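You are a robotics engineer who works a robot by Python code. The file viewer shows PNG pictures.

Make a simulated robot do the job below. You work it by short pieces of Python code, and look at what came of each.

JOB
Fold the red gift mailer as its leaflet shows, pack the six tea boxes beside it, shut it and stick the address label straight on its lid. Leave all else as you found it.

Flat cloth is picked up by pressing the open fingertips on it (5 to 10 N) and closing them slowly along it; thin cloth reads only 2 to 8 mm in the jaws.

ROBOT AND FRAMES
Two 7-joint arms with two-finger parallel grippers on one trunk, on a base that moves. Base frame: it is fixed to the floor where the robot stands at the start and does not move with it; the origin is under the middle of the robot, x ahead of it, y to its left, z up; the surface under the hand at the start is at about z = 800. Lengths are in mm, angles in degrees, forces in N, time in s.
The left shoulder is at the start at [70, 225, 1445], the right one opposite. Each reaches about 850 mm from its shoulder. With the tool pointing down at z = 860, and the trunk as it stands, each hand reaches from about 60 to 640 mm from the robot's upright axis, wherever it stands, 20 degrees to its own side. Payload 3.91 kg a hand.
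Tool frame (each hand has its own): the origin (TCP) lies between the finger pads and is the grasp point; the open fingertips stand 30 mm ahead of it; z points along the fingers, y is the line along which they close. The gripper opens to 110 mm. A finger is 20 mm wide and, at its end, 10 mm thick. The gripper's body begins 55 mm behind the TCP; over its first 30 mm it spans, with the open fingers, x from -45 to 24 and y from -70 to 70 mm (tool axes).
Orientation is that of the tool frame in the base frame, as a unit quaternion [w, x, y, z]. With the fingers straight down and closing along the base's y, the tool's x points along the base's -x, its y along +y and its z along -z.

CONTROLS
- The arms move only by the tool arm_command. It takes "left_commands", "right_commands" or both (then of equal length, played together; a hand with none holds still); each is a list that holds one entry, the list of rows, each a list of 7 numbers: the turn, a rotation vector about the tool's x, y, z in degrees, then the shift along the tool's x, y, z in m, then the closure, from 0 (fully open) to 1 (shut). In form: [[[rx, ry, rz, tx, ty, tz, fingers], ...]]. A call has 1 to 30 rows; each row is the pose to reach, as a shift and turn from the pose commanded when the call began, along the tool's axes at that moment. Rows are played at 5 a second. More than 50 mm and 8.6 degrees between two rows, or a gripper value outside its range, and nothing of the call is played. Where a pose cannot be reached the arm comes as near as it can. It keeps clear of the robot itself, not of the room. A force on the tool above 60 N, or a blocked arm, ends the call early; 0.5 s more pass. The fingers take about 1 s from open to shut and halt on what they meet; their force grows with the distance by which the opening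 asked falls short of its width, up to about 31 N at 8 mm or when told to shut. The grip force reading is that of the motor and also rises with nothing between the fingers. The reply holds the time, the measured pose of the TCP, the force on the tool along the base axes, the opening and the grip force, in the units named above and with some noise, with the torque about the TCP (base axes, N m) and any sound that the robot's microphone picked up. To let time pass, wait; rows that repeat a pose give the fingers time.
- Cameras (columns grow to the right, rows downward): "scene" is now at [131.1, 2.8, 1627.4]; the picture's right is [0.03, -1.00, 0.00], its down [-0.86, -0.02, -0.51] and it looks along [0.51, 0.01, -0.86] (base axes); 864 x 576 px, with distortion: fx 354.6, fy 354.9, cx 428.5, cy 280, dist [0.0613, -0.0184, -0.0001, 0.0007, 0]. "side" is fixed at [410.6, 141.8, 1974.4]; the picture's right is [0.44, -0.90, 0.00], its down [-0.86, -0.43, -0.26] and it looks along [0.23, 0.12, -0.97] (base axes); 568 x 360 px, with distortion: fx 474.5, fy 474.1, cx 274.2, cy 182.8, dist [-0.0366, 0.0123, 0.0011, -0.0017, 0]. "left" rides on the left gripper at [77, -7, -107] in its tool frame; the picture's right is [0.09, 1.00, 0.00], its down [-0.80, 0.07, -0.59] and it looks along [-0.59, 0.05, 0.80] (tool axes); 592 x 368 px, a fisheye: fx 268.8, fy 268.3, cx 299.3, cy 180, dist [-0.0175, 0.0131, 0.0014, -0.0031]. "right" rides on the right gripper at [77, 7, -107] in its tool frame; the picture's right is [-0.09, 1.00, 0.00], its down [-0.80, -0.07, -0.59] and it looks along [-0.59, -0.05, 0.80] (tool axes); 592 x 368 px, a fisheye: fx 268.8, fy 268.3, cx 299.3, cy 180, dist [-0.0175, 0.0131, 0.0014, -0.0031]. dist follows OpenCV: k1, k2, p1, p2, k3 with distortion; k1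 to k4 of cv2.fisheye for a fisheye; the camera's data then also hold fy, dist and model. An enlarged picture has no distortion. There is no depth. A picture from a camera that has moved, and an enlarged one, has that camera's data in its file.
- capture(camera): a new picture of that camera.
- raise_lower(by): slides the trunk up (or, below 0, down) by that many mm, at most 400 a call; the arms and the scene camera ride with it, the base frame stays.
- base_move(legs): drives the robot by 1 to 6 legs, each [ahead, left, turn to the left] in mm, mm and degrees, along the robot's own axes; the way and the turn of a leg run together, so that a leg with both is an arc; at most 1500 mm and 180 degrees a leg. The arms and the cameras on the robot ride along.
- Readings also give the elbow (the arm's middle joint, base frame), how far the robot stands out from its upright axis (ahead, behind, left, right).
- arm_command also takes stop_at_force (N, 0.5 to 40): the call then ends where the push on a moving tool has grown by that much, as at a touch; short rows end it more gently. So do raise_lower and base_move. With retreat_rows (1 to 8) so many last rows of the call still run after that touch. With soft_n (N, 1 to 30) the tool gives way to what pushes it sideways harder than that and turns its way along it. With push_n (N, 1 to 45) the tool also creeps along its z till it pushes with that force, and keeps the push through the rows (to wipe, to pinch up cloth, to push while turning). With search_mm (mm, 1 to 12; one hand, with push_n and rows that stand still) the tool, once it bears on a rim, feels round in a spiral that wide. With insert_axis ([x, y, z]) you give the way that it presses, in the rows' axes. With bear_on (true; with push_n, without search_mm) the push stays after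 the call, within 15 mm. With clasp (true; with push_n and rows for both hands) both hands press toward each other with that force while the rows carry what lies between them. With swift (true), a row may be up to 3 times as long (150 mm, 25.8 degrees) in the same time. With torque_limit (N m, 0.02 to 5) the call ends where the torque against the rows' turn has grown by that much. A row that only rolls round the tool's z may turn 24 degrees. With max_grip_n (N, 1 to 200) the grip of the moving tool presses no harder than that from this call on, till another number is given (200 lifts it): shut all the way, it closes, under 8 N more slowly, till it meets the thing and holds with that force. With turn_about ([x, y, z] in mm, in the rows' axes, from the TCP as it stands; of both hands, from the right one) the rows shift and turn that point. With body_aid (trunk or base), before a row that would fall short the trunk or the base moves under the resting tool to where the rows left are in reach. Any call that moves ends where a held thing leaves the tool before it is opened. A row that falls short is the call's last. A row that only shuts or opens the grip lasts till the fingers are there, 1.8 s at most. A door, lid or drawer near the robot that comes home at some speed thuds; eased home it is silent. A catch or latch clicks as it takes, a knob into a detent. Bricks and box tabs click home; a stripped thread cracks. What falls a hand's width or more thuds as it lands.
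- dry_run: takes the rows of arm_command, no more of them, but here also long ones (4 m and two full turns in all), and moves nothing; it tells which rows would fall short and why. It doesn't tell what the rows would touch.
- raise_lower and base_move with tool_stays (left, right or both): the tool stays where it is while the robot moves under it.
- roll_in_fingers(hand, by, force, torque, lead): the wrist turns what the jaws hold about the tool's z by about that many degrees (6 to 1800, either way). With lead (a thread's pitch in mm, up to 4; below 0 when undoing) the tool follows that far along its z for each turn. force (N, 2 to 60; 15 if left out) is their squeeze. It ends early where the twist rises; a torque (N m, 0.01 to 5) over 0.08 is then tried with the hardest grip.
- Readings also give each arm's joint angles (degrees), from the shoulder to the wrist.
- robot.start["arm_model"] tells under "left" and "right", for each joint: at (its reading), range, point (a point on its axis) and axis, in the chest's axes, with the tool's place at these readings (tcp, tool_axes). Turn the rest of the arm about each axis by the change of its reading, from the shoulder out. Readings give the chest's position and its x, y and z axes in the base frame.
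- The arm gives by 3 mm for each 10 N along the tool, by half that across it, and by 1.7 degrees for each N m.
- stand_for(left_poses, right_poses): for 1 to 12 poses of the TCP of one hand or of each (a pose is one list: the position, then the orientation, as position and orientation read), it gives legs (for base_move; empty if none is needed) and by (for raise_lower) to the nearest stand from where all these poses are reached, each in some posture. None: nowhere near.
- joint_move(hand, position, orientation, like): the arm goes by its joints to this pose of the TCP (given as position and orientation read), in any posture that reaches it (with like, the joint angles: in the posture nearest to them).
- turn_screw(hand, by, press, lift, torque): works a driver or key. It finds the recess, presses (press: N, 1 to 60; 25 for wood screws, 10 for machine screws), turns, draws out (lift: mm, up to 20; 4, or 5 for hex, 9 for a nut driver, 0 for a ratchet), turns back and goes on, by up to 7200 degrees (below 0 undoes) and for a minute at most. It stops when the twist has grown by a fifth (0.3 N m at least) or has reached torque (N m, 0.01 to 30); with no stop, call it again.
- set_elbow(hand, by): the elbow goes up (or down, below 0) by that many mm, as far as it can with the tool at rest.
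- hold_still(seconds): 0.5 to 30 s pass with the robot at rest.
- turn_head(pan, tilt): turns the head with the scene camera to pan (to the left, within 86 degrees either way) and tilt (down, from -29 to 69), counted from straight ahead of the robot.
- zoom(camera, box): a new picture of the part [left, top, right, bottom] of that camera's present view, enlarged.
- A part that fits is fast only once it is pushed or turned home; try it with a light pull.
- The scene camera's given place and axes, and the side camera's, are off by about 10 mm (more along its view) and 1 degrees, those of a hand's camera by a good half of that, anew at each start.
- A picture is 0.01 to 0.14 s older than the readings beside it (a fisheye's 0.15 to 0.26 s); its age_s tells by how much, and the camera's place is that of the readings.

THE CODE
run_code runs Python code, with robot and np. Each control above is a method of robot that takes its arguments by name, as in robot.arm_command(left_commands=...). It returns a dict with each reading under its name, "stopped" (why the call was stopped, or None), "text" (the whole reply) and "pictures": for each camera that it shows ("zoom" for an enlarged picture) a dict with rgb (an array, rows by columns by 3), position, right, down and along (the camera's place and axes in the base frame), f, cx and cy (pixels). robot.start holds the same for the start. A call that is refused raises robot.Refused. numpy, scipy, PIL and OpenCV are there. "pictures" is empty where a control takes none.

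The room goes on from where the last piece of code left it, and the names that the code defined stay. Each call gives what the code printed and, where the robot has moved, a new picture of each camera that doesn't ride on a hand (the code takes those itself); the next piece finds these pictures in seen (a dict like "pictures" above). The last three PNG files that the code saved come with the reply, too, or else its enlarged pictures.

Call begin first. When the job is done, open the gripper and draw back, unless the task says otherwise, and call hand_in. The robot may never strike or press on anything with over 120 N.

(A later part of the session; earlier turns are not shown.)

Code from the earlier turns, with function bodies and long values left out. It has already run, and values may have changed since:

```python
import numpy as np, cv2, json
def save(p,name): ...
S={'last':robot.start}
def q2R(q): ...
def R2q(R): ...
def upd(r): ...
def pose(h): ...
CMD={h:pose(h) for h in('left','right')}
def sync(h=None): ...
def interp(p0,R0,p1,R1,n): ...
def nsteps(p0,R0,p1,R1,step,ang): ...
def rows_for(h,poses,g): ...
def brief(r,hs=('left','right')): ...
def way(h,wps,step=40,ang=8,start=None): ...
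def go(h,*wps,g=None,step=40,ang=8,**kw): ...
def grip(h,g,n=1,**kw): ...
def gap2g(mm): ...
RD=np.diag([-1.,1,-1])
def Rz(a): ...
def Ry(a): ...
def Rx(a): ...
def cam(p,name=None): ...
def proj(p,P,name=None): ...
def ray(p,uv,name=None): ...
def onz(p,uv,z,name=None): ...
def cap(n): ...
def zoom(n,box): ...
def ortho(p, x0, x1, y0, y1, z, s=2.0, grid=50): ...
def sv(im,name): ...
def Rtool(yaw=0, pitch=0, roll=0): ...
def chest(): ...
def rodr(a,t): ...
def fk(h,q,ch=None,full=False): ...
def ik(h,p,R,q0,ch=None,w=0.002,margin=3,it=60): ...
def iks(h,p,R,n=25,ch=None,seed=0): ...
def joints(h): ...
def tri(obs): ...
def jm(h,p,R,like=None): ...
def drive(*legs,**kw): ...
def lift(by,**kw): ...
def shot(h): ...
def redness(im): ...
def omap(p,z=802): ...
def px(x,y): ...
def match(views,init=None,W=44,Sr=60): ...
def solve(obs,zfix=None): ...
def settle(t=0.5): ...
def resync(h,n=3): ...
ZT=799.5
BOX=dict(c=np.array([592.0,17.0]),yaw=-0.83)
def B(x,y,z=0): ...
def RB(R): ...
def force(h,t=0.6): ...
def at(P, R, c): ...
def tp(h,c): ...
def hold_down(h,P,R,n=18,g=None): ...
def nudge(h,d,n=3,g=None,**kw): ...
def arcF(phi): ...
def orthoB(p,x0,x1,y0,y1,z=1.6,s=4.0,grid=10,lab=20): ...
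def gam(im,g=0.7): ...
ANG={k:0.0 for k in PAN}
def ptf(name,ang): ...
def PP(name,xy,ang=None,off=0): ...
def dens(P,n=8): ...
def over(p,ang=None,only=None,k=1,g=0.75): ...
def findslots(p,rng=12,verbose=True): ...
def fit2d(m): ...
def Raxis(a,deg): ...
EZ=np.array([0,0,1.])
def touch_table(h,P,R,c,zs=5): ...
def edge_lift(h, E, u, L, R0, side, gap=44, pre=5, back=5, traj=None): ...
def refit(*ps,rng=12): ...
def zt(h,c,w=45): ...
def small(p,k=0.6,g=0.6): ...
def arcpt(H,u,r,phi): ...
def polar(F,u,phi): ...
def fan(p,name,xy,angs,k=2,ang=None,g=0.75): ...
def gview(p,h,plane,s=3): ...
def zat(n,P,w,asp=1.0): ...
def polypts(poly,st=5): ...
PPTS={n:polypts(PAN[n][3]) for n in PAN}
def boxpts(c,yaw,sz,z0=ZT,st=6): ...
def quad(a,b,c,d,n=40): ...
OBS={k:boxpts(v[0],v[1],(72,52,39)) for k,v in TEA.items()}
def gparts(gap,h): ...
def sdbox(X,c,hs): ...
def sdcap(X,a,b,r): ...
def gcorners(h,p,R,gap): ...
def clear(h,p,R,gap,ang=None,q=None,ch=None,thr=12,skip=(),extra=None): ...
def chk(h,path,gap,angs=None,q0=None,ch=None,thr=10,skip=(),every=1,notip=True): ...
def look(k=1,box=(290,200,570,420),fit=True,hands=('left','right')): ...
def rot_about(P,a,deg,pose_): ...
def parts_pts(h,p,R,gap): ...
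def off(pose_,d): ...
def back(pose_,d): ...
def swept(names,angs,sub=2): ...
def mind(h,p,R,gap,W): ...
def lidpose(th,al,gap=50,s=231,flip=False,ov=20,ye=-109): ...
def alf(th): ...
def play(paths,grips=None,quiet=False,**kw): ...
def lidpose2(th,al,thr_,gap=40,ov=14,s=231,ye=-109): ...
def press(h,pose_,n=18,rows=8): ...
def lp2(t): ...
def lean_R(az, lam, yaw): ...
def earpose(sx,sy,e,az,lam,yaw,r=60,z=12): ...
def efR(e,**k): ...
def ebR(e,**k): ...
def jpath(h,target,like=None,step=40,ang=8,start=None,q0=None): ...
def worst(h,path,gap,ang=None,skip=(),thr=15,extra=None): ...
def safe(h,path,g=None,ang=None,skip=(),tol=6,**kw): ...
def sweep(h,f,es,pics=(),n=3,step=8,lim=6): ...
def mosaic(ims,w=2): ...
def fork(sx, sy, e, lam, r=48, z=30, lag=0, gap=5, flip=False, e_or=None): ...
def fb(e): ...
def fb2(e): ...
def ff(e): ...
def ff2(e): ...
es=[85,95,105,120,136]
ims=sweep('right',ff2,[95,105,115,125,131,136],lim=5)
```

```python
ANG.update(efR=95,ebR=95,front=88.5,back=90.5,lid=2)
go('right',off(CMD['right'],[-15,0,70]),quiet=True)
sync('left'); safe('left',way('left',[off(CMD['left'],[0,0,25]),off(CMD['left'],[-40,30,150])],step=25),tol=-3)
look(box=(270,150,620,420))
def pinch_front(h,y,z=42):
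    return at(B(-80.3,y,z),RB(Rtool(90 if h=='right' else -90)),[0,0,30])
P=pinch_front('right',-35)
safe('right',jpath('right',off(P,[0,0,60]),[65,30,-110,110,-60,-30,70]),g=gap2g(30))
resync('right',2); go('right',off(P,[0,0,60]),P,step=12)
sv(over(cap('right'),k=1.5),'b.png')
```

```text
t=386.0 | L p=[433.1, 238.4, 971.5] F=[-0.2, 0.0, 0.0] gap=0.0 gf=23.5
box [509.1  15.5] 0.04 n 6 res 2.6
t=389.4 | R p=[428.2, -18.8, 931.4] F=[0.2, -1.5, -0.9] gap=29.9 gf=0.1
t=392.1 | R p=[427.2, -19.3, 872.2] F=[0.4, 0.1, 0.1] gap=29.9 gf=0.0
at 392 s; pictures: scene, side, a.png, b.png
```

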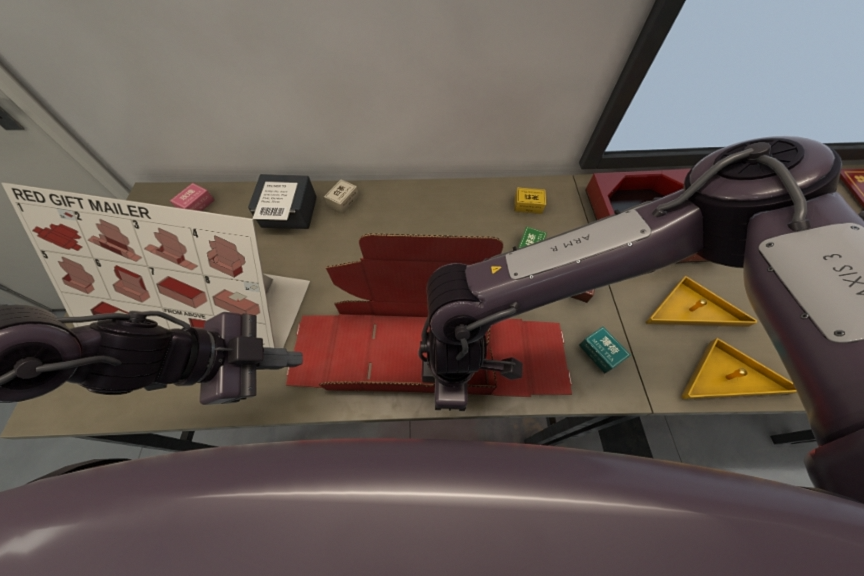

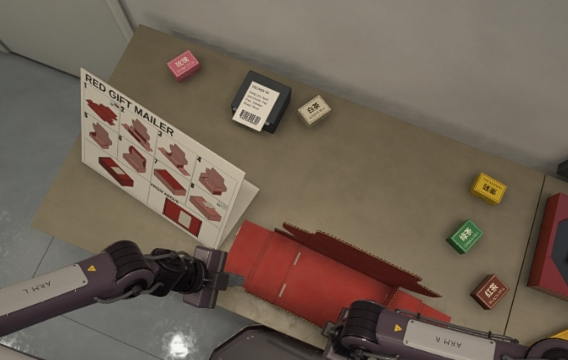

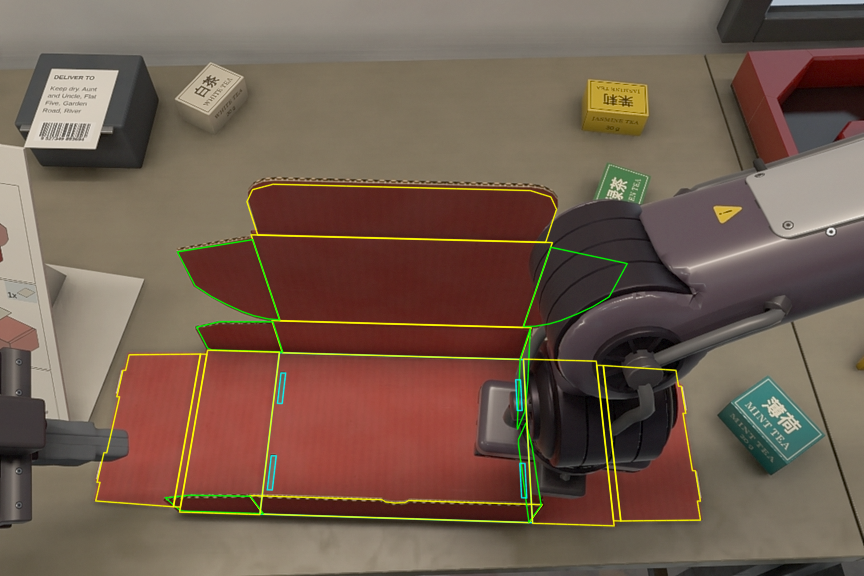

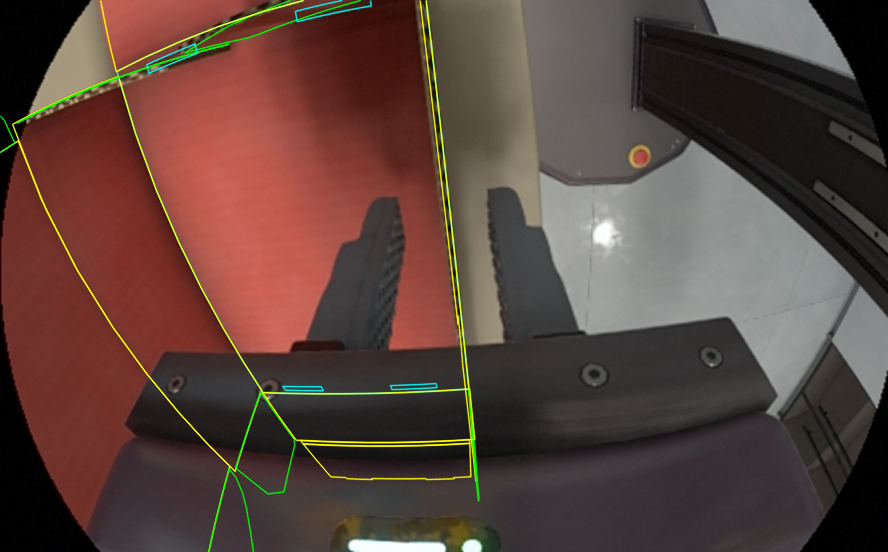

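```python
def carry(h,c1,yaw1,dz=0,n=None,mid=None):
    p,R=CMD[h]; c0=np.r_[BOX['c'],0]; y0=BOX['yaw']; c1=np.r_[c1,0.]
    n=n or int(max(np.linalg.norm(c1-c0)/8,abs(yaw1-y0)/1.6,4)); path=[]
    for t in np.linspace(0,1,n+1)[1:]:
        s=t*t*(3-2*t); Q=Rz((yaw1-y0)*s); path.append((c0+(c1-c0)*s+Q@(p-c0)+EZ*dz*np.sin(np.pi*t),Q@R))
    r=play({h:path+path[-1:]}); BOX['c']=c1[:2].copy(); BOX['yaw']=yaw1; return r
grip('right',1.0,4)
carry('right',[518,14],22)
grip('right',gap2g(30),4,quiet=True)
go('right',off(CMD['right'],[0,0,60]),off(CMD['right'],[-10,-130,140]),quiet=True)
look(box=(250,150,620,440));
```

```text
t=393.7 | R p=[429.4, -19.4, 871.1] F=[0.0, -0.1, -0.5] gap=2.6 gf=30.7
t=396.6 | R p=[456.6, -49.7, 872.0] F=[-0.1, 1.0, 0.4] gap=2.6 gf=30.8
box [518.2  13.1] 21.55 n 5 res 0.5
at 400 s; pictures: scene, side, a.png, b.png
```

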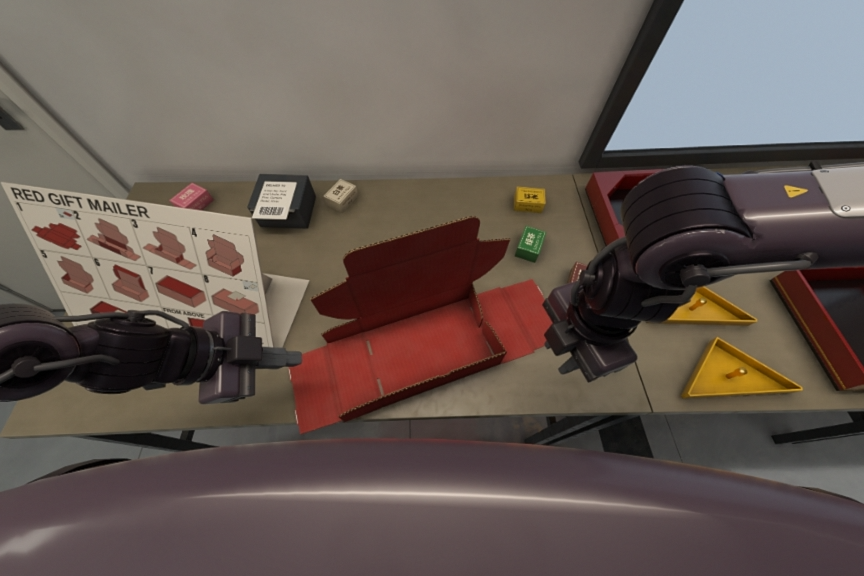

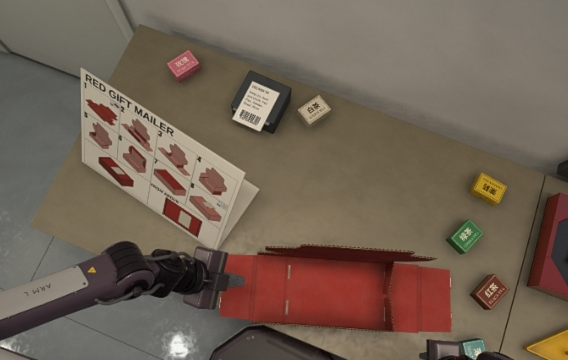

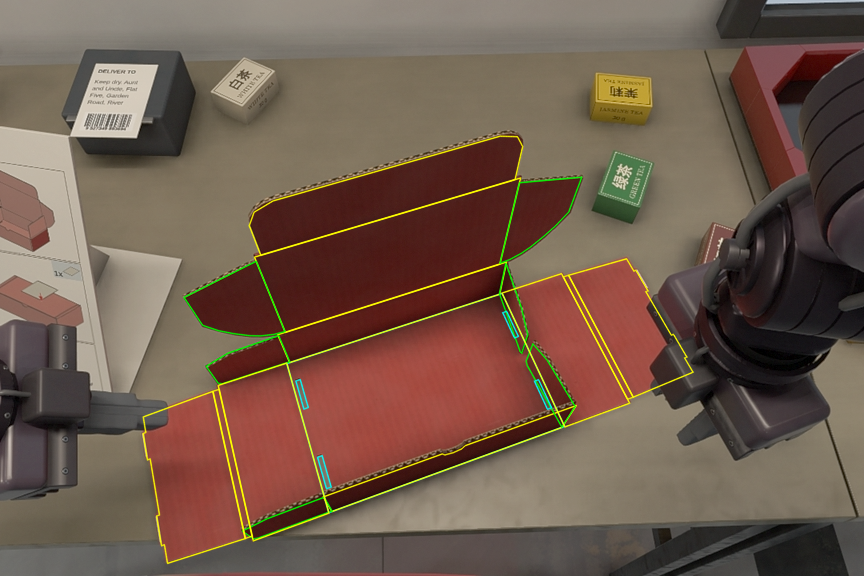

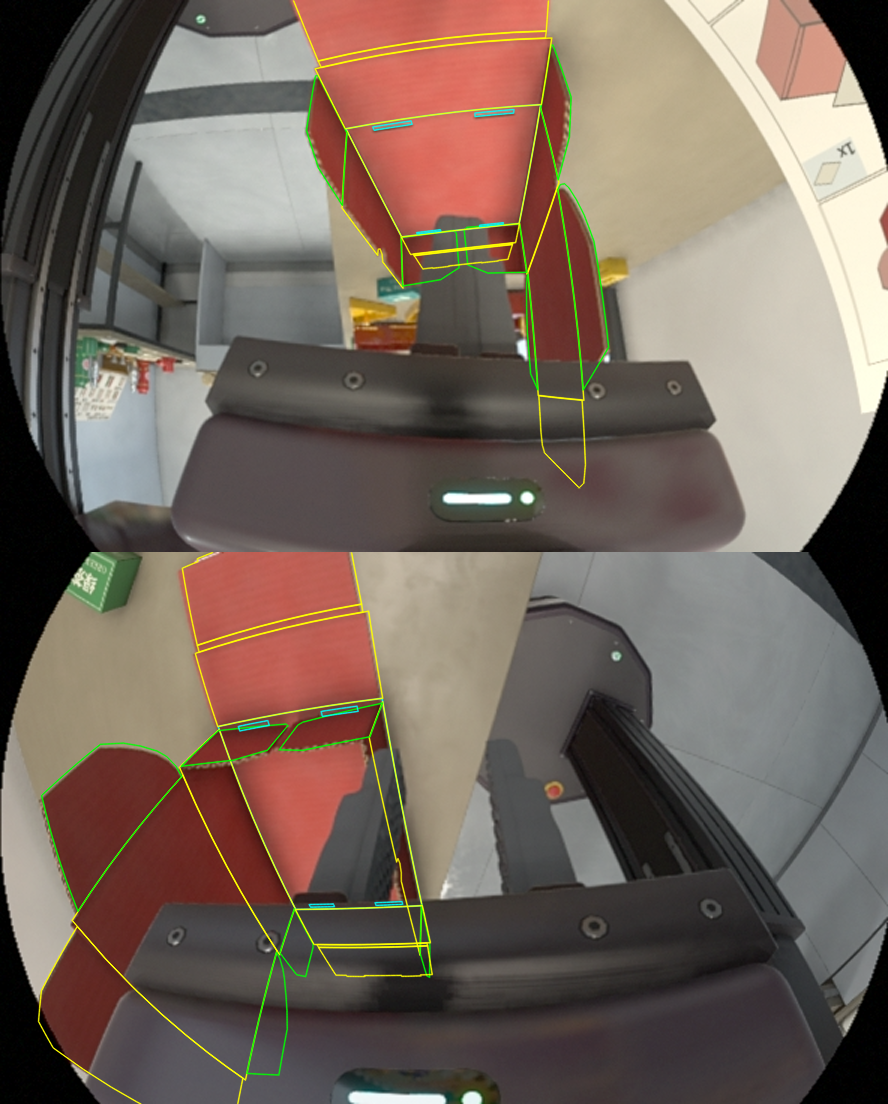

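```python
ANG.update(front=90.5,back=90.3,lid=1.5)
def lb(e): return fork(1,1,e,np.interp(e,[0,45,90,136],[36,34,22,15]))
def lb2(e): return fork(1,1,e,22,r=52,lag=max(0,(e-75)*0.85),gap=48)
def lf(e): return fork(-1,1,e,np.interp(e,[0,90],[0,-12]),r=50)
def lf2(e): return fork(-1,1,e,np.interp(e,[85,105],[-12,-4]),r=50,lag=max(0,(e-85)*0.7),gap=44)
ch=chest(); c2=(ch[0]+[-60,0,40],ch[1])
PRh=at(B(-8,-62,1.6),RB(Rx(8)@Rtool(0,5)),[10,0,30])
q=chk('right',[PRh],0,q0=[60,30,-110,90,-50,-20,120],ch=c2,thr=20)
_,_,pts,_=fk('right',q,c2,True); RH={'rh':np.vstack([parts_pts('right',*PRh,0),np.linspace(pts[5],pts[4],5)])}
def chk2(h,f,es,key,gap,q0,ch=None,extra=None,thr=20,base={}):
    q=np.array(q0,float)
    for e in es:
        p,R=f(e); q,er=ik(h,p,R,q,ch); cl=[c for c in clear(h,p,R,gap,{**base,**(key(e) if callable(key) else {key:e})},q,ch,thr,() if callable(key) else (key,),extra)]
        print(e,p.round(0),'e%.0f'%er,q.round(0),cl[:5])
    return q
q=chk2('left',lb,[0,25,50,75],'ebL',30,[60,60,-110,100,-30,10,40],c2,RH)
q=chk2('left',lb2,[75,100,120,136],'ebL',48,q,c2,RH)
q=chk2('left',lf,[0,30,60,85],'efL',30,[60,50,-110,110,-50,-20,80],c2,RH,base={'ebL':95})
q=chk2('left',lf2,[85,105,120,136],'efL',44,q,c2,RH,base={'ebL':95})
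```

```text
0 [542. -49. 832.] e0 [  64.   19. -105.   72.  -52.  -11.  118.] [(11.0, 'body', 'efR'), (18.3, 'body', 'ebR')]
0 [525. 215. 854.] e0 [  58.   59. -105.   89.  -20.    9.   47.] [(-2.0, 'body', 'leaflet'), (12.5, 'bump', 'wL')]
25 [501. 198. 854.] e0 [  49.   62. -102.  102.   -9.  -14.   64.] [(14.2, 'bump', 'wL')]
50 [488. 174. 855.] e0 [ 43.  57. -99. 107.  -5. -40.  83.] []
75 [488. 147. 856.] e0 [ 36.  46. -83. 105. -31. -59. 117.] []
75 [488. 124. 857.] e0 [ 34.  40. -75. 101. -44. -60. 123.] []
100 [495. 105. 857.] e0 [ 32.  35. -72.  98. -47. -63. 127.] []
120 [505.  91. 857.] e0 [ 32.  31. -70.  95. -50. -65. 129.] []
136 [516.  83. 857.] e0 [ 32.  28. -68.  91. -51. -67. 131.] [(16.3, 'body', 'rh')]
0 [382. 141. 860.] e0 [  63.   40. -110.  109.  -59.  -31.   86.] []
30 [407. 142. 859.] e0 [  69.   34. -115.  104.  -62.  -28.   60.] []
60 [428. 131. 859.] e0 [  73.   28. -120.  102.  -60.  -29.   35.] []
85 [439. 115. 859.] e0 [  76.   24. -125.  103.  -55.  -32.   14.] []
85 [448.  96. 859.] e0 [  75.   20. -124.  100.  -57.  -31.   15.] []
105 [455.  83. 859.] e0 [  77.   20. -122.   96.  -54.  -20.    5.] [(13.9, 'cam', 'lid'), (14.0, 'cam', 'wL')]
120 [454.  71. 859.] e0 [  77.   18. -123.   95.  -54.  -20.    2.] [(17.4, 'cam', 'lid')]
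136 [451.  59. 859.] e0 [  77.   16. -123.   95.  -54.  -19.   -1.] [(15.0, 'fing+', 'front'), (15.9, 'body', 'rh'), (18.1, 'tip+', 'front')]
at 400 s; pictures: none, as the robot has not moved
```

```python
sav=(BOX['c'].copy(),BOX['yaw'])
for c,yw in(((518.2,13.1),21.55),((520,5),27),((525,0),30),((530,-5),33)):
    BOX['c']=np.array(c,float); BOX['yaw']=yw
    fl=PP('inR',PPTS['inR']); d={k:round(float(min(np.min(np.linalg.norm(OBS[k][OBS[k][:,2]<803][:,None,:2]-fl[None,::3,:2],axis=2)),999))) for k in('mint','black','green')}
    print(c,yw,d,'FLcorner',B(-80,123).round(0))
    for lam,r in((30,54),(34,48),(26,60)):
        p,R=fork(1,1,0,lam,r=r); q,e=ik('left',p,R,[58,59,-105,89,-20,9,47],c2)
        print('   ',lam,r,clear('left',p,R,24,None,q,c2,30,('ebL','outL','inL','spL','back','base'))[:4])
BOX['c'],BOX['yaw']=sav
```

```text
(518.2, 13.1) 21.55 {'mint': 22, 'black': 40, 'green': 44} FLcorner [399.  98. 800.]
    30 54 [(1.3, 'body', 'leaflet'), (8.0, 'bump', 'wL'), (25.0, 'tip+', 'table'), (25.0, 'tip-', 'table')]
    34 48 [(-0.4, 'body', 'leaflet'), (9.1, 'bump', 'wL'), (24.4, 'tip+', 'table'), (24.4, 'tip-', 'table')]
    26 60 [(2.8, 'body', 'leaflet'), (7.1, 'bump', 'wL'), (25.6, 'tip+', 'table'), (25.6, 'tip-', 'table')]
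(520, 5) 27 {'mint': 43, 'black': 35, 'green': 26} FLcorner [393.  78. 800.]
    30 54 [(8.0, 'bump', 'wL'), (20.0, 'body', 'leaflet'), (25.0, 'tip+', 'table'), (25.0, 'tip-', 'table')]
    34 48 [(9.1, 'bump', 'wL'), (18.6, 'body', 'leaflet'), (24.4, 'tip+', 'table'), (24.4, 'tip-', 'table')]
    26 60 [(7.1, 'bump', 'wL'), (21.3, 'body', 'leaflet'), (25.6, 'tip+', 'table'), (25.6, 'tip-', 'table')]
(525, 0) 30 {'mint': 58, 'black': 24, 'green': 14} FLcorner [394.  67. 800.]
    30 54 [(8.0, 'bump', 'wL'), (25.0, 'tip+', 'table'), (25.0, 'tip-', 'table'), (28.6, 'body', 'wL')]
    34 48 [(9.1, 'bump', 'wL'), (24.4, 'tip+', 'table'), (24.4, 'tip-', 'table'), (28.1, 'body', 'leaflet')]
    26 60 [(7.1, 'bump', 'wL'), (25.6, 'tip+', 'table'), (25.6, 'tip-', 'table'), (28.0, 'body', 'wL')]
(530, -5) 33 {'mint': 73, 'black': 16, 'green': 3} FLcorner [396.  55. 800.]
    30 54 [(8.0, 'bump', 'wL'), (25.0, 'tip+', 'table'), (25.0, 'tip-', 'table'), (28.6, 'body', 'wL')]
    34 48 [(9.1, 'bump', 'wL'), (24.4, 'tip+', 'table'), (24.4, 'tip-', 'table'), (29.3, 'body', 'wL')]
    26 60 [(7.1, 'bump', 'wL'), (25.6, 'tip+', 'table'), (25.6, 'tip-', 'table'), (28.0, 'body', 'wL')]
at 400 s; pictures: none, as the robot has not moved
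```

```python
lift(40); drive([-60,0,0]); resync('right',1); resync('left',1)
def move_box(h,c1,yaw1,y=None,like=None):
    P=pinch_front(h,y if y is not None else(-35 if h=='right' else 35))
    safe(h,jpath(h,off(P,[0,0,60]),like),g=gap2g(30),quiet=True)
    resync(h,2); go(h,off(P,[0,0,60]),P,step=12,quiet=True)
    grip(h,1.0,4); carry(h,c1,yaw1); grip(h,gap2g(30),4,quiet=True)
    go(h,off(CMD[h],[0,0,65]),quiet=True)
move_box('right',[520,3],27)
go('right',off(CMD['right'],[20,-60,60]),quiet=True)
look(box=(250,150,620,440))
PRh=at(B(-8,-62,1.6),RB(Rx(8)@Rtool(0,5)),[10,0,30])
safe('right',jpath('right',off(PRh,[0,0,110]),[64,25,-105,80,-52,-11,118]),g=1.0)
safe('right',way('right',[off(PRh,[0,0,25])],step=20)); resync('right',1)
press('right',PRh,22)
look(box=(250,150,620,440));
```

```text
t=401.0 | L p=[432.5, 237.4, 1011.1] F=[-1.1, 0.5, 0.7] gap=0.0 gf=23.9 | R p=[446.3, -179.8, 1051.3] F=[0.5, 0.6, 0.5] gap=29.5 gf=0.1
[143.3, 1.0, 1356.4]
t=402.6 | L p=[369.7, 237.4, 1011.6] F=[0.4, 0.4, 0.2] gap=0.0 gf=23.4 | R p=[382.8, -180.0, 1052.3] F=[1.0, 0.5, 0.1] gap=29.5 gf=0.0
[77.6, 0.2, -0.1]
t=409.6 | R p=[455.9, -47.0, 870.9] F=[-0.1, -0.2, 0.9] gap=2.9 gf=31.6
t=410.8 | R p=[462.2, -65.4, 870.6] F=[-1.8, 0.7, 1.4] gap=2.9 gf=30.9
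box [519.3   0.9] 26.5 n 6 res 1.4
t=418.9 | R p=[546.6, -59.5, 941.0] F=[0.6, 0.1, 0.3] gap=0.2 gf=24.6
t=420.2 | R p=[545.9, -59.1, 854.5] F=[0.3, 0.4, -0.2] gap=0.2 gf=24.6
t=423.8 | R p=[549.5, -58.4, 832.7] F=[-2.1, -4.1, 20.8] gap=0.2 gf=24.4
box [519.3  -0.6] 26.5 n 4 res 1.3
at 424 s; pictures: scene, side, a.png, b.png
```

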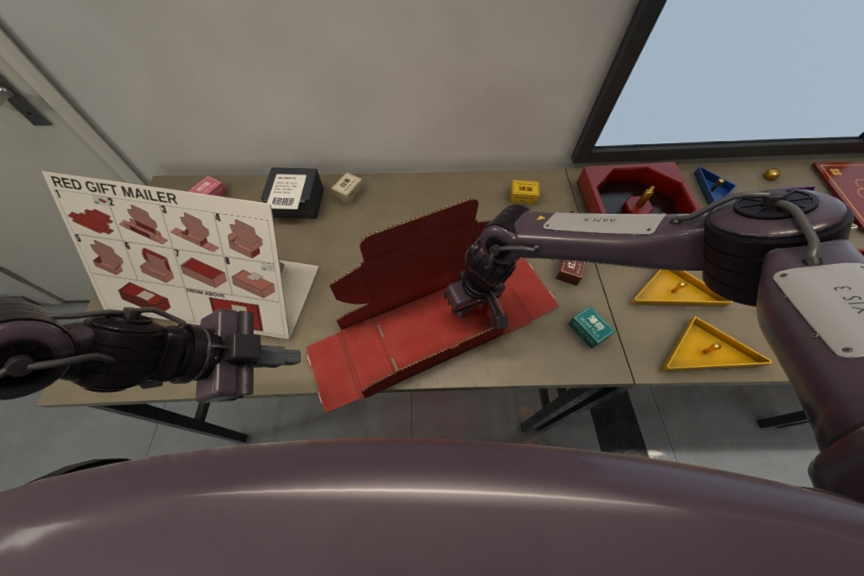

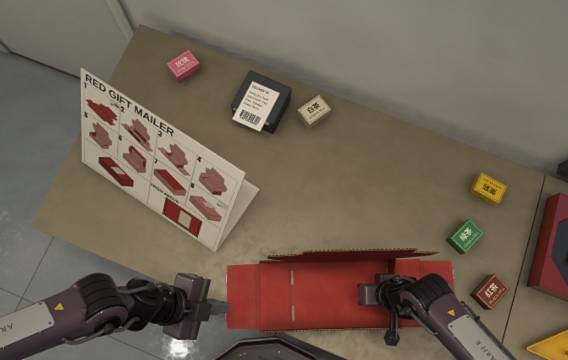

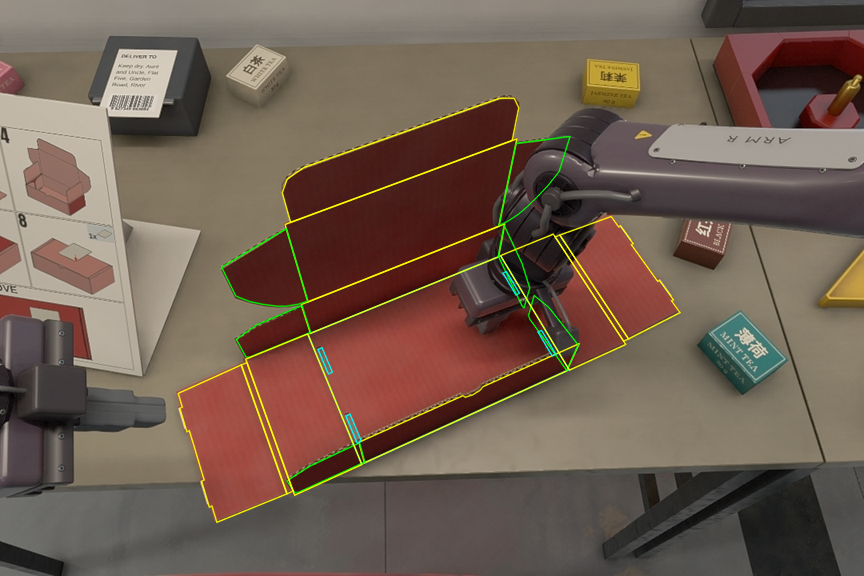

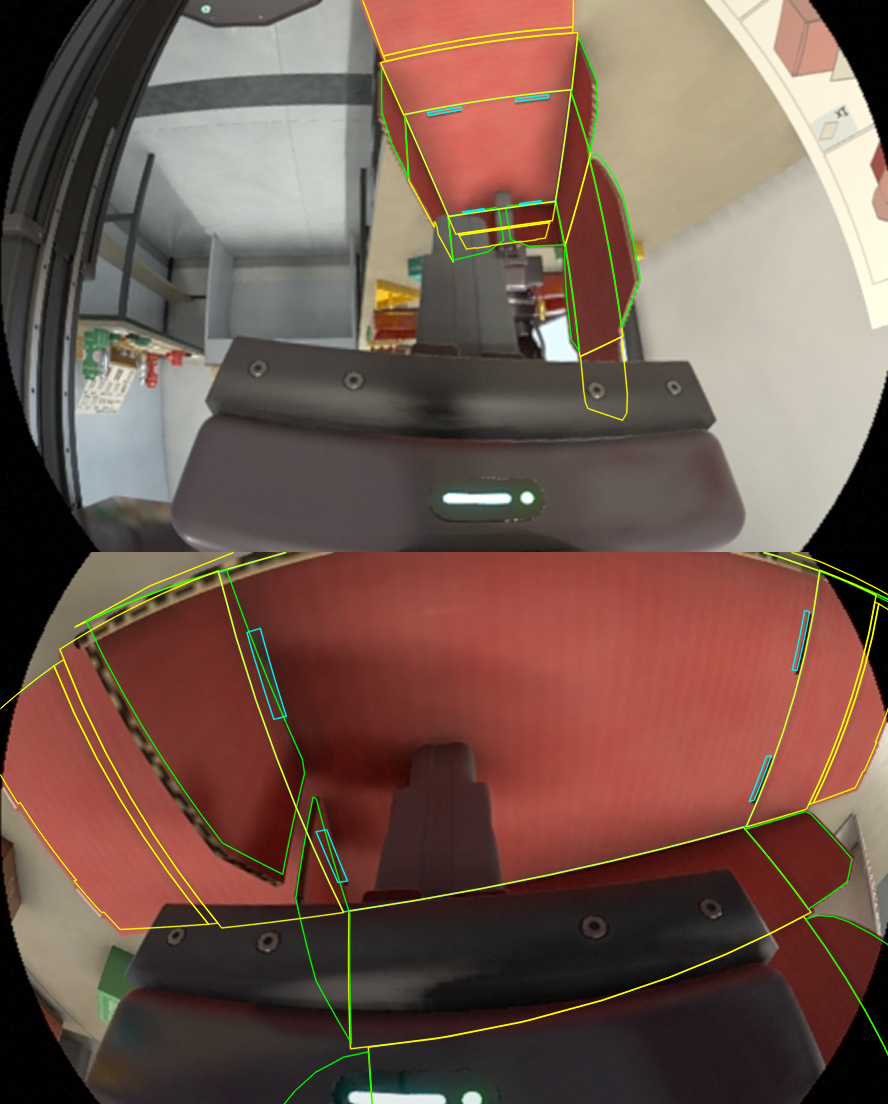

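```python
ANG.update(front=91.3)
def lb(e): return fork(1,1,e,np.interp(e,[0,45,90,136],[33,32,22,15]),r=52)
RH={'rh':parts_pts('right',*pose('right'),0)}
q=chk2('left',lb,[0,25,50,75],'ebL',24,joints('left'),None,RH)
q=chk2('left',lb2,[75,100,120,136],'ebL',48,q,None,RH)
P=lb(0); A=back(P,55)
path=way('left',[off(A,[-60,0,40]),A,P],step=20); w=worst('left',path,24,thr=14,skip=('ebL',)); print(w)
safe('left',way('left',[off(A,[-60,0,40]),A],step=20),g=gap2g(24)); resync('left',2)
sv(over(cap('left'),k=1.5),'a.png')
safe('left',way('left',[A,P],step=10),skip=('ebL',))
ims=[small(cap('left'),1,0.75)]
grip('left',gap2g(5),3)
ims+=sweep('left',lb,[0,12,25,40,55,75],pics=(0,40,75),lim=8)
sv(mosaic(ims),'b.png')
```

```text
0 [507. 203. 855.] e0 [ 49.  61. -93.  96. -25.  -1.  49.] [(11.1, 'bump', 'wL')]
25 [484. 184. 855.] e0 [ 41.  63. -92. 107. -13. -24.  66.] [(13.8, 'bump', 'wL')]
50 [472. 158. 855.] e0 [ 35.  56. -90. 111.  -8. -48.  85.] []
75 [474. 129. 857.] e0 [ 25.  42. -70. 106. -33. -67. 115.] []
75 [480. 107. 857.] e0 [ 21.  35. -61. 102. -44. -69. 117.] []
100 [488.  89. 857.] e0 [ 21.  30. -59.  99. -45. -73. 119.] []
120 [500.  76. 857.] e0 [ 21.  26. -58.  95. -45. -75. 120.] []
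136 [511.  69. 857.] e0 [ 22.  23. -56.  92. -45. -76. 120.] [(15.9, 'body', 'rh')]
([(11.1, 'bump', 'wL')], np.float64(0.0032361004945184735))
t=426.0 | L p=[492.4, 227.5, 900.4] F=[-0.1, 0.4, -0.4] gap=24.0 gf=0.0
t=428.7 | L p=[506.0, 204.3, 855.2] F=[-0.2, 0.6, -0.6] gap=24.0 gf=0.1
t=430.3 | L p=[507.1, 204.7, 854.7] F=[-0.8, -0.1, -0.1] gap=4.2 gf=0.5
0 [-0.5 -0.2 -0.3] [507.1, 204.7, 854.7] other [-1.6, -2.6, 20.5]
12 [-0.6  0.8 -1.4] [495.8, 196.7, 854.9] other [-2.1, -3.3, 21.5]
25 [0.7 0.8 0.3] [484.7, 186.2, 855.0] other [-2.6, -2.5, 23.7]
40 [0.6 0.7 0.5] [475.4, 170.7, 854.3] other [-2.0, -1.6, 23.1]
55 [-0.   1.   0.2] [472.2, 152.5, 855.1] other [-2.2, -3.6, 23.0]
75 [ 0.1  1.5 -0. ] [474.0, 130.1, 855.4] other [-1.9, -2.5, 22.4]
at 439 s; pictures: scene, side, a.png, b.png
```

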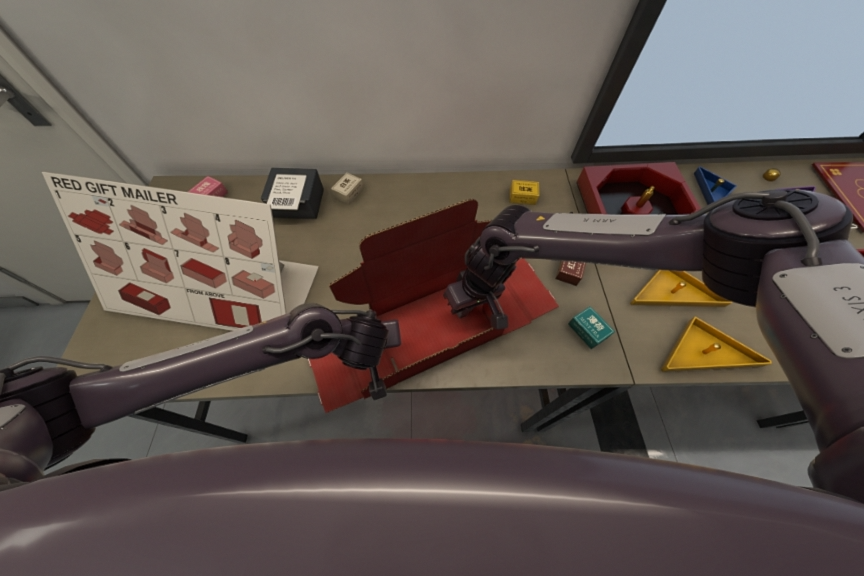

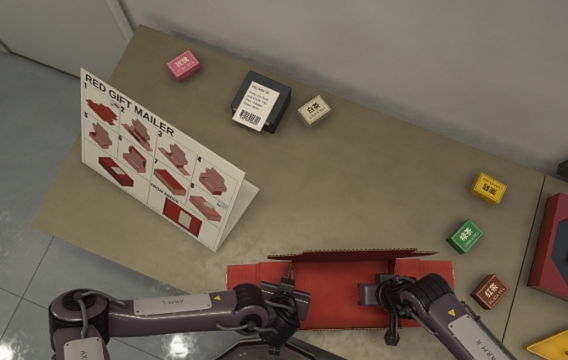

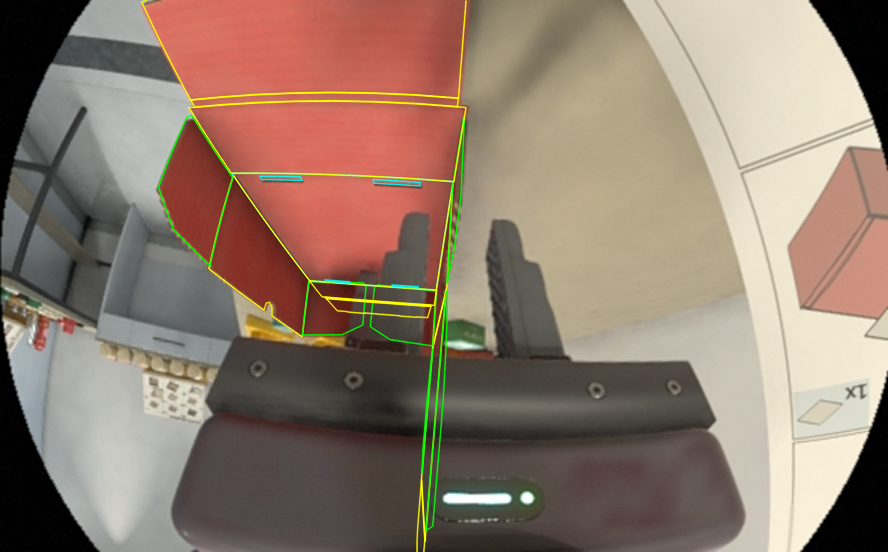

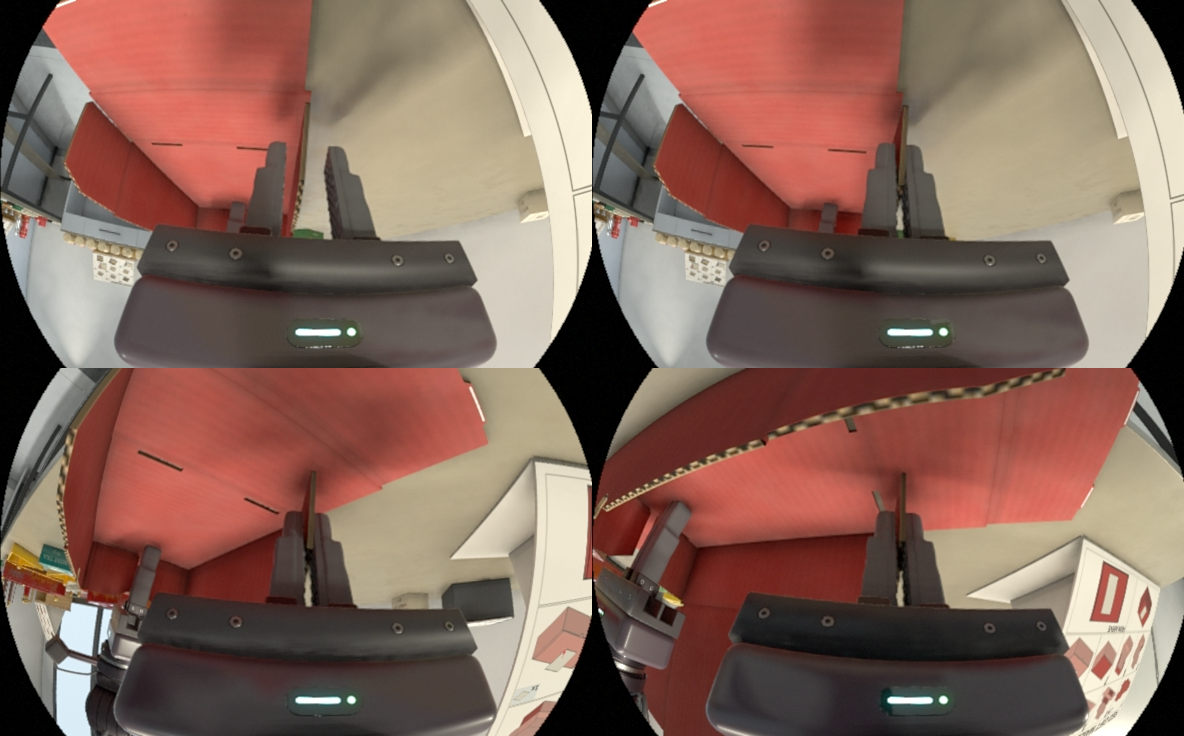

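```python
go('left',lb2(75),g=gap2g(48),step=4,quiet=True); grip('left',gap2g(48),3,quiet=True)
sweep('left',lb2,[88,100,112,122,130,135],lim=5)
im1=over(cap('left'),{'ebL':135},k=1.5)
play({'left':[lb2(e) for e in (129,122,114,106,98,90,82,77,77,77)]})
im2=fan(cap('left'),'ebL',[(90,194.5),(130,194.5)],range(70,125,5),k=1.5)
sv(np.vstack([im1,im2]),'a.png')
ANG['ebL']=94
go('left',off(CMD['left'],[-15,0,75]),quiet=True)
q=chk2('left',lf,[0,30,60,85],'efL',30,[60,50,-110,110,-50,-20,80],None,RH)
q=chk2('left',lf2,[85,105,120,136],'efL',44,q,None,RH)
```

```text
88 [-0.4  2.3  0.5] [483.8, 99.8, 857.1] other [-1.9, -3.3, 22.8]
100 [-0.2  1.  -0. ] [488.2, 89.4, 857.2] other [-1.2, -2.5, 22.7]
112 [-1.   0.2  0.1] [494.6, 82.5, 856.4] other [-2.5, -1.9, 22.2]
122 [-0.7  1.2  0.4] [500.7, 77.1, 857.2] other [-1.5, -2.3, 22.3]
130 [-0.7  0.7 -0.2] [506.3, 72.5, 857.4] other [-2.3, -1.3, 22.5]
135 [-1.   1.2  0.3] [510.5, 72.7, 856.1] other [-1.6, -1.2, 22.3]
t=450.9 | L p=[482.4, 108.6, 857.4] F=[-0.1, 0.8, 0.2] gap=48.1 gf=0.0
0 [372. 115. 860.] e0 [  62.   36. -109.  109.  -63.  -32.   96.] []
30 [397. 118. 859.] e0 [  68.   30. -113.  105.  -65.  -28.   70.] []
60 [420. 109. 859.] e0 [  72.   24. -118.  102.  -64.  -28.   44.] []
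85 [432.  94. 859.] e0 [  75.   20. -123.  102.  -60.  -31.   23.] []
85 [442.  76. 859.] e0 [  75.   16. -121.   98.  -61.  -30.   24.] []
105 [450.  64. 859.] e0 [  76.   18. -120.   95.  -57.  -20.   12.] [(13.9, 'cam', 'lid'), (14.0, 'cam', 'wL')]
120 [451.  52. 859.] e0 [  76.   15. -121.   94.  -57.  -19.    9.] [(17.4, 'cam', 'lid')]
136 [448.  39. 859.] e0 [  76.   13. -121.   93.  -57.  -19.    6.] [(14.0, 'fing+', 'front'), (16.5, 'body', 'rh'), (17.4, 'tip+', 'front')]
at 452 s; pictures: scene, side, a.png
```

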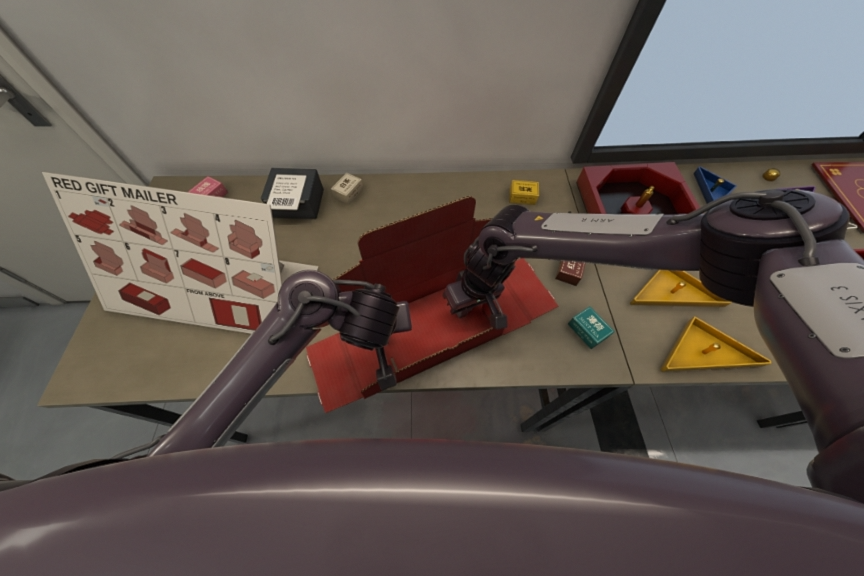

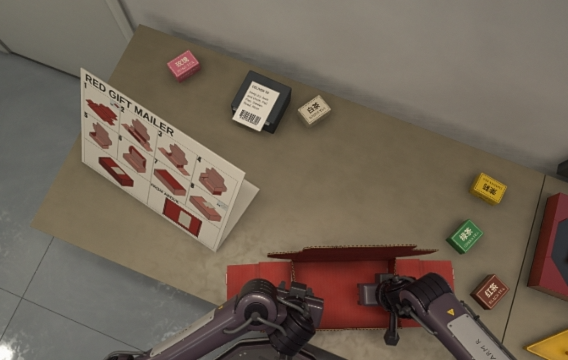

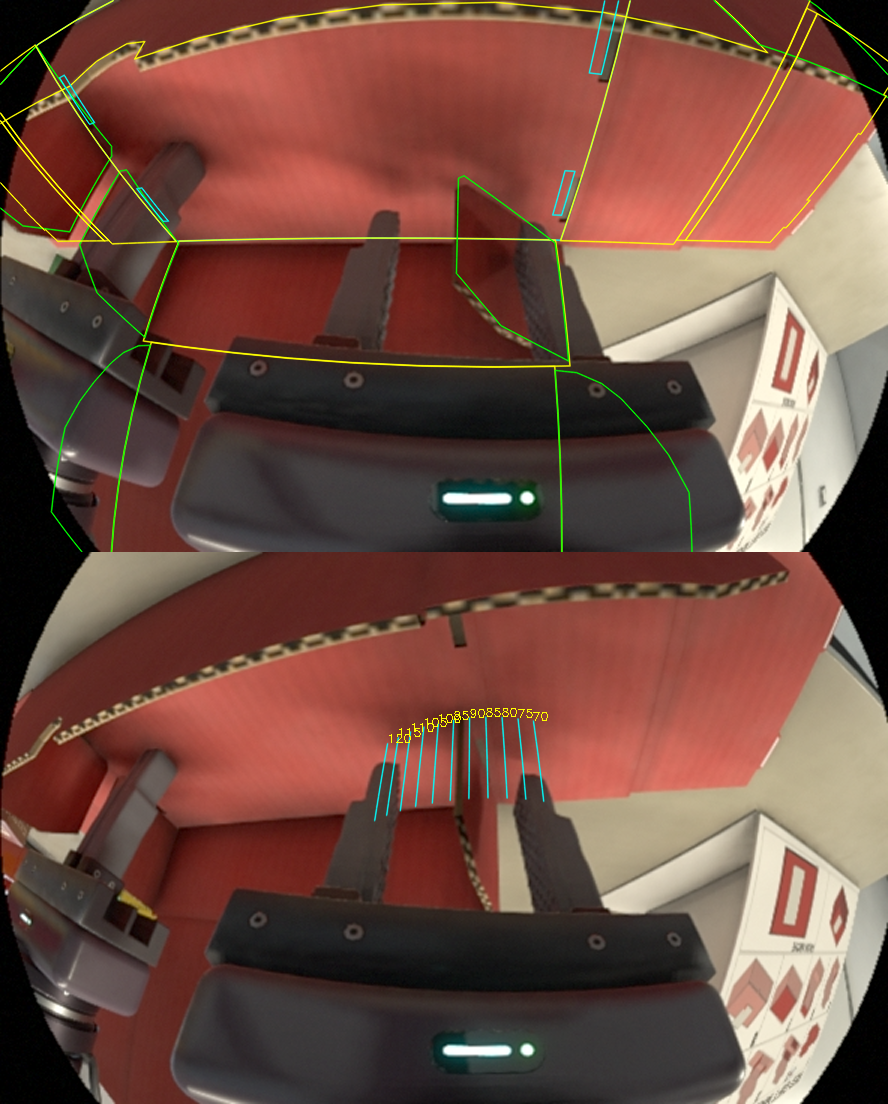

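```python
print(joints('left'),S['last']['left_elbow'])
go('left',off(CMD['left'],[-50,10,10]),quiet=True)
r=upd(robot.set_elbow(hand='left',by=150)); print(joints('left'),r['left_elbow']); sync('left')
refit(zoom('scene',[250,150,620,440]),cap('left'),cap('right'),rng=6)
safe('left',jpath('left',off(lf(0),[0,0,70]),[62,36,-109,109,-63,-32,96]),g=gap2g(30))
resync('left',2)
go('left',off(lf(0),[0,0,70]),lf(0),step=12)
ims=[small(cap('left'),1,0.75)]
grip('left',gap2g(5),3)
ims+=sweep('left',lf,[0,12,25,40,55,70,85],pics=(0,40,85),lim=8)
sv(mosaic(ims),'b.png')
```

```text
[  2.   20.4 -29.4 113.7 -71.8 -86.5 117. ] [177.2, 320.7, 1072.1]
[ -4.6  38.7 -49.3 127.7   6.3 -85.9  63.9] [141.2, 401.6, 1110.2]
box [519.3   0.9] 26.61 n 2 res 0.6
t=458.9 | L p=[372.7, 118.0, 929.8] F=[-0.2, 0.0, 0.2] gap=30.1 gf=0.0
t=461.9 | L p=[371.9, 117.2, 859.1] F=[-0.1, 0.9, 0.2] gap=30.1 gf=0.0
t=463.1 | L p=[372.0, 117.5, 859.0] F=[-0.2, -0.4, -0.3] gap=4.0 gf=0.1
0 [ 0.2 -0.   0.2] [372.0, 117.5, 859.0] other [-2.5, -3.4, 23.5]
12 [-0.1 -0.7 -0.2] [380.8, 120.2, 859.2] other [-2.4, -2.5, 23.4]
25 [-0.9  0.5 -0. ] [392.2, 120.2, 859.6] other [-2.4, -2.9, 21.7]
40 [-1.1  0.5  0.2] [404.6, 118.3, 858.3] other [-1.7, -2.6, 22.5]
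55 [-0.9  0.3 -0.1] [416.7, 112.3, 858.8] other [-2.0, -2.4, 22.7]
70 [-0.5  0.5  0.2] [424.0, 103.9, 858.0] other [-3.1, -2.1, 22.7]
85 [-0.7  0.8 -0.2] [431.4, 94.8, 856.4] other [-2.2, -3.4, 22.5]
at 473 s; pictures: scene, side, b.png
```

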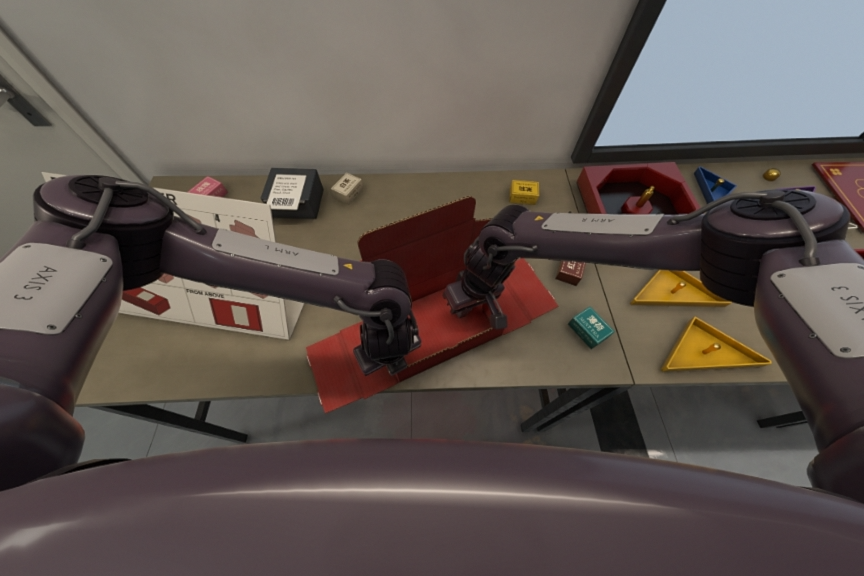

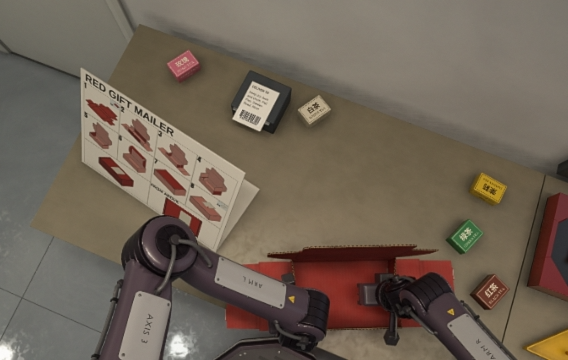

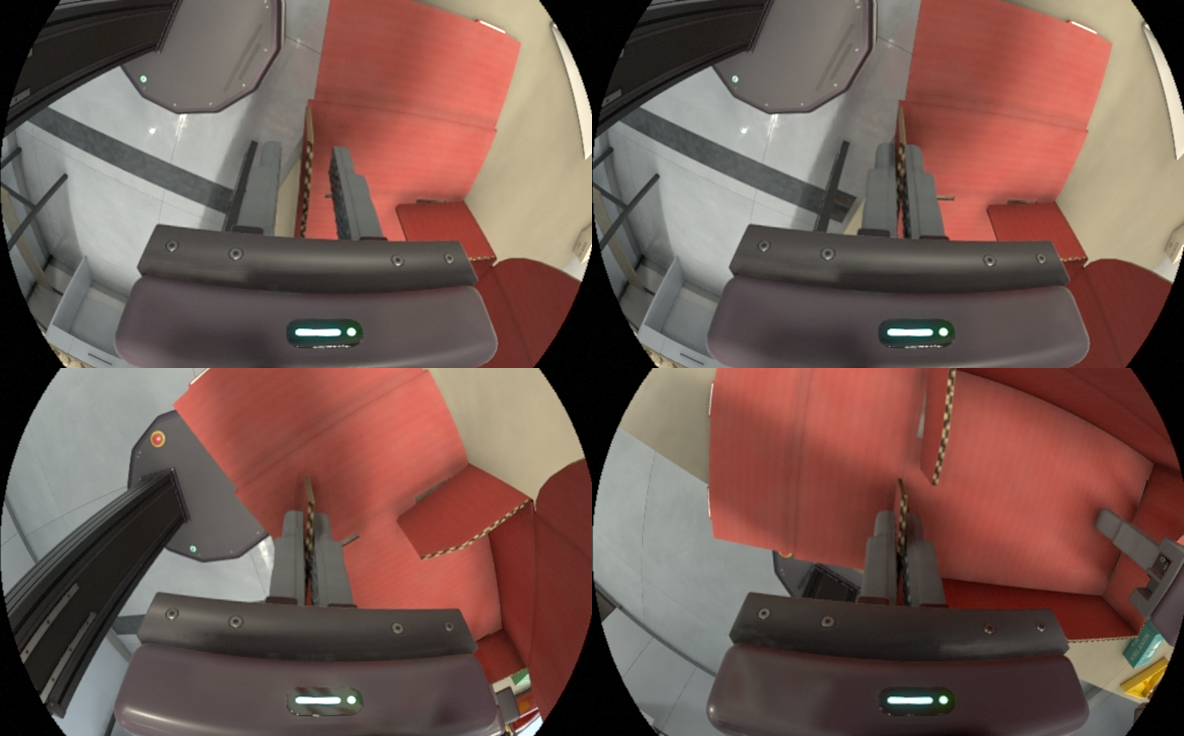

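```python
go('left',lf2(85),g=gap2g(44),step=4,quiet=True); grip('left',gap2g(44),3,quiet=True)
sweep('left',lf2,[95,105,115,125,131,136],lim=5)
play({'left':[lf2(e) for e in (130,122,114,106,98,90,85)]+[off(lf2(85),Rz(BOX['yaw'])@[0,10,0])]*3})
im=fan(cap('left'),'efL',[(-134,194.5),(-147,170)],range(70,125,5),k=1.5)
ANG['efL']=95
go('left',off(CMD['left'],[-15,10,80]),quiet=True)
sv(np.vstack([im,over(cap('left'),k=1.5)]),'a.png')
def sidepose(sy,th,tilt,x,r=132,gap=56):
    R=Rx(-sy*tilt)@RD; c=np.array([0,sy*gap/2,30.]); t=np.radians(th)
    return at(B(x,sy*(123+r*np.cos(t)),0.8+r*np.sin(t)),RB(R),c)
def sl(th): return sidepose(1,th,np.interp(th,[0,50,100],[45,45,30]),np.interp(th,[10,60],[-62,-20]))
q=chk2('left',sl,[-14,0,20,40,60,80,99],lambda t:{'outL':np.clip(t-4,0,90),'spL':10*(t>20),'inL':10*(t>20)},56,[50,70,-100,100,-20,10,130],None,RH)
# table front edge
for uv in[(100,402),(280,395),(450,390),(600,386)]: print(onz(cap('scene'),uv,ZT))
```

```text
95 [-1.   0.7 -0.8] [446.2, 71.8, 858.9] other [-3.1, -3.3, 22.7]
105 [-0.9  0.6 -0.5] [449.4, 65.2, 858.9] other [-3.3, -2.2, 22.9]
115 [-0.8  1.2  0.5] [449.6, 57.5, 859.2] other [-2.6, -2.4, 23.4]
125 [-0.6  1.6  0.5] [450.4, 49.7, 858.0] other [-1.6, -2.4, 21.7]
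131 [-0.7  1.7  0.7] [448.4, 44.3, 859.0] other [-1.3, -2.0, 22.9]
136 [-0.2  1.7  0.2] [447.4, 41.0, 858.9] other [-0.9, -1.8, 21.6]
t=482.7 | L p=[436.8, 86.8, 859.0] F=[0.4, 0.1, -0.2] gap=44.3 gf=0.0
-14 [351. 199. 809.] e0 [  31.   69. -106.  102.   10.    6.  126.] [(-38.2, 'tip+', 'table'), (-20.5, 'fing+', 'table'), (3.5, 'body', 'table'), (4.3, 'fing+', 'inL'), (7.9, 'tip-', 'inL')]
0 [349. 202. 841.] e0 [  33.   74. -106.  109.    8.    5.  125.] [(-6.3, 'tip+', 'table'), (-4.0, 'tip+', 'inL'), (11.4, 'fing+', 'table'), (14.5, 'fing+', 'inL')]
20 [360. 199. 886.] e0 [  38.   80. -104.  117.    2.    3.  127.] [(1.1, 'tip+', 'inL'), (15.4, 'fing+', 'inL')]
40 [385. 186. 926.] e0 [  42.   83. -101.  123.   -5.    0.  131.] [(10.3, 'tip+', 'inL'), (17.4, 'fing+', 'inL')]
60 [417. 160. 956.] e0 [ 48.  80. -96. 126. -16.  -7. 139.] [(10.3, 'tip+', 'inL')]
80 [438. 118. 971.] e0 [ 54.  70. -92. 126. -30. -17. 152.] [(10.3, 'tip+', 'inL')]
99 [460.  75. 971.] e0 [ 59.  56. -90. 121. -42. -23. 163.] [(0.5, 'tip+', 'inL')]
[[345.3 651.4 799.5]]
[[364.1 309.4 799.5]]
[[382.7 -31.1 799.5]]
[[ 402.7 -332.8  799.5]]
at 484 s; pictures: scene, side, a.png
```

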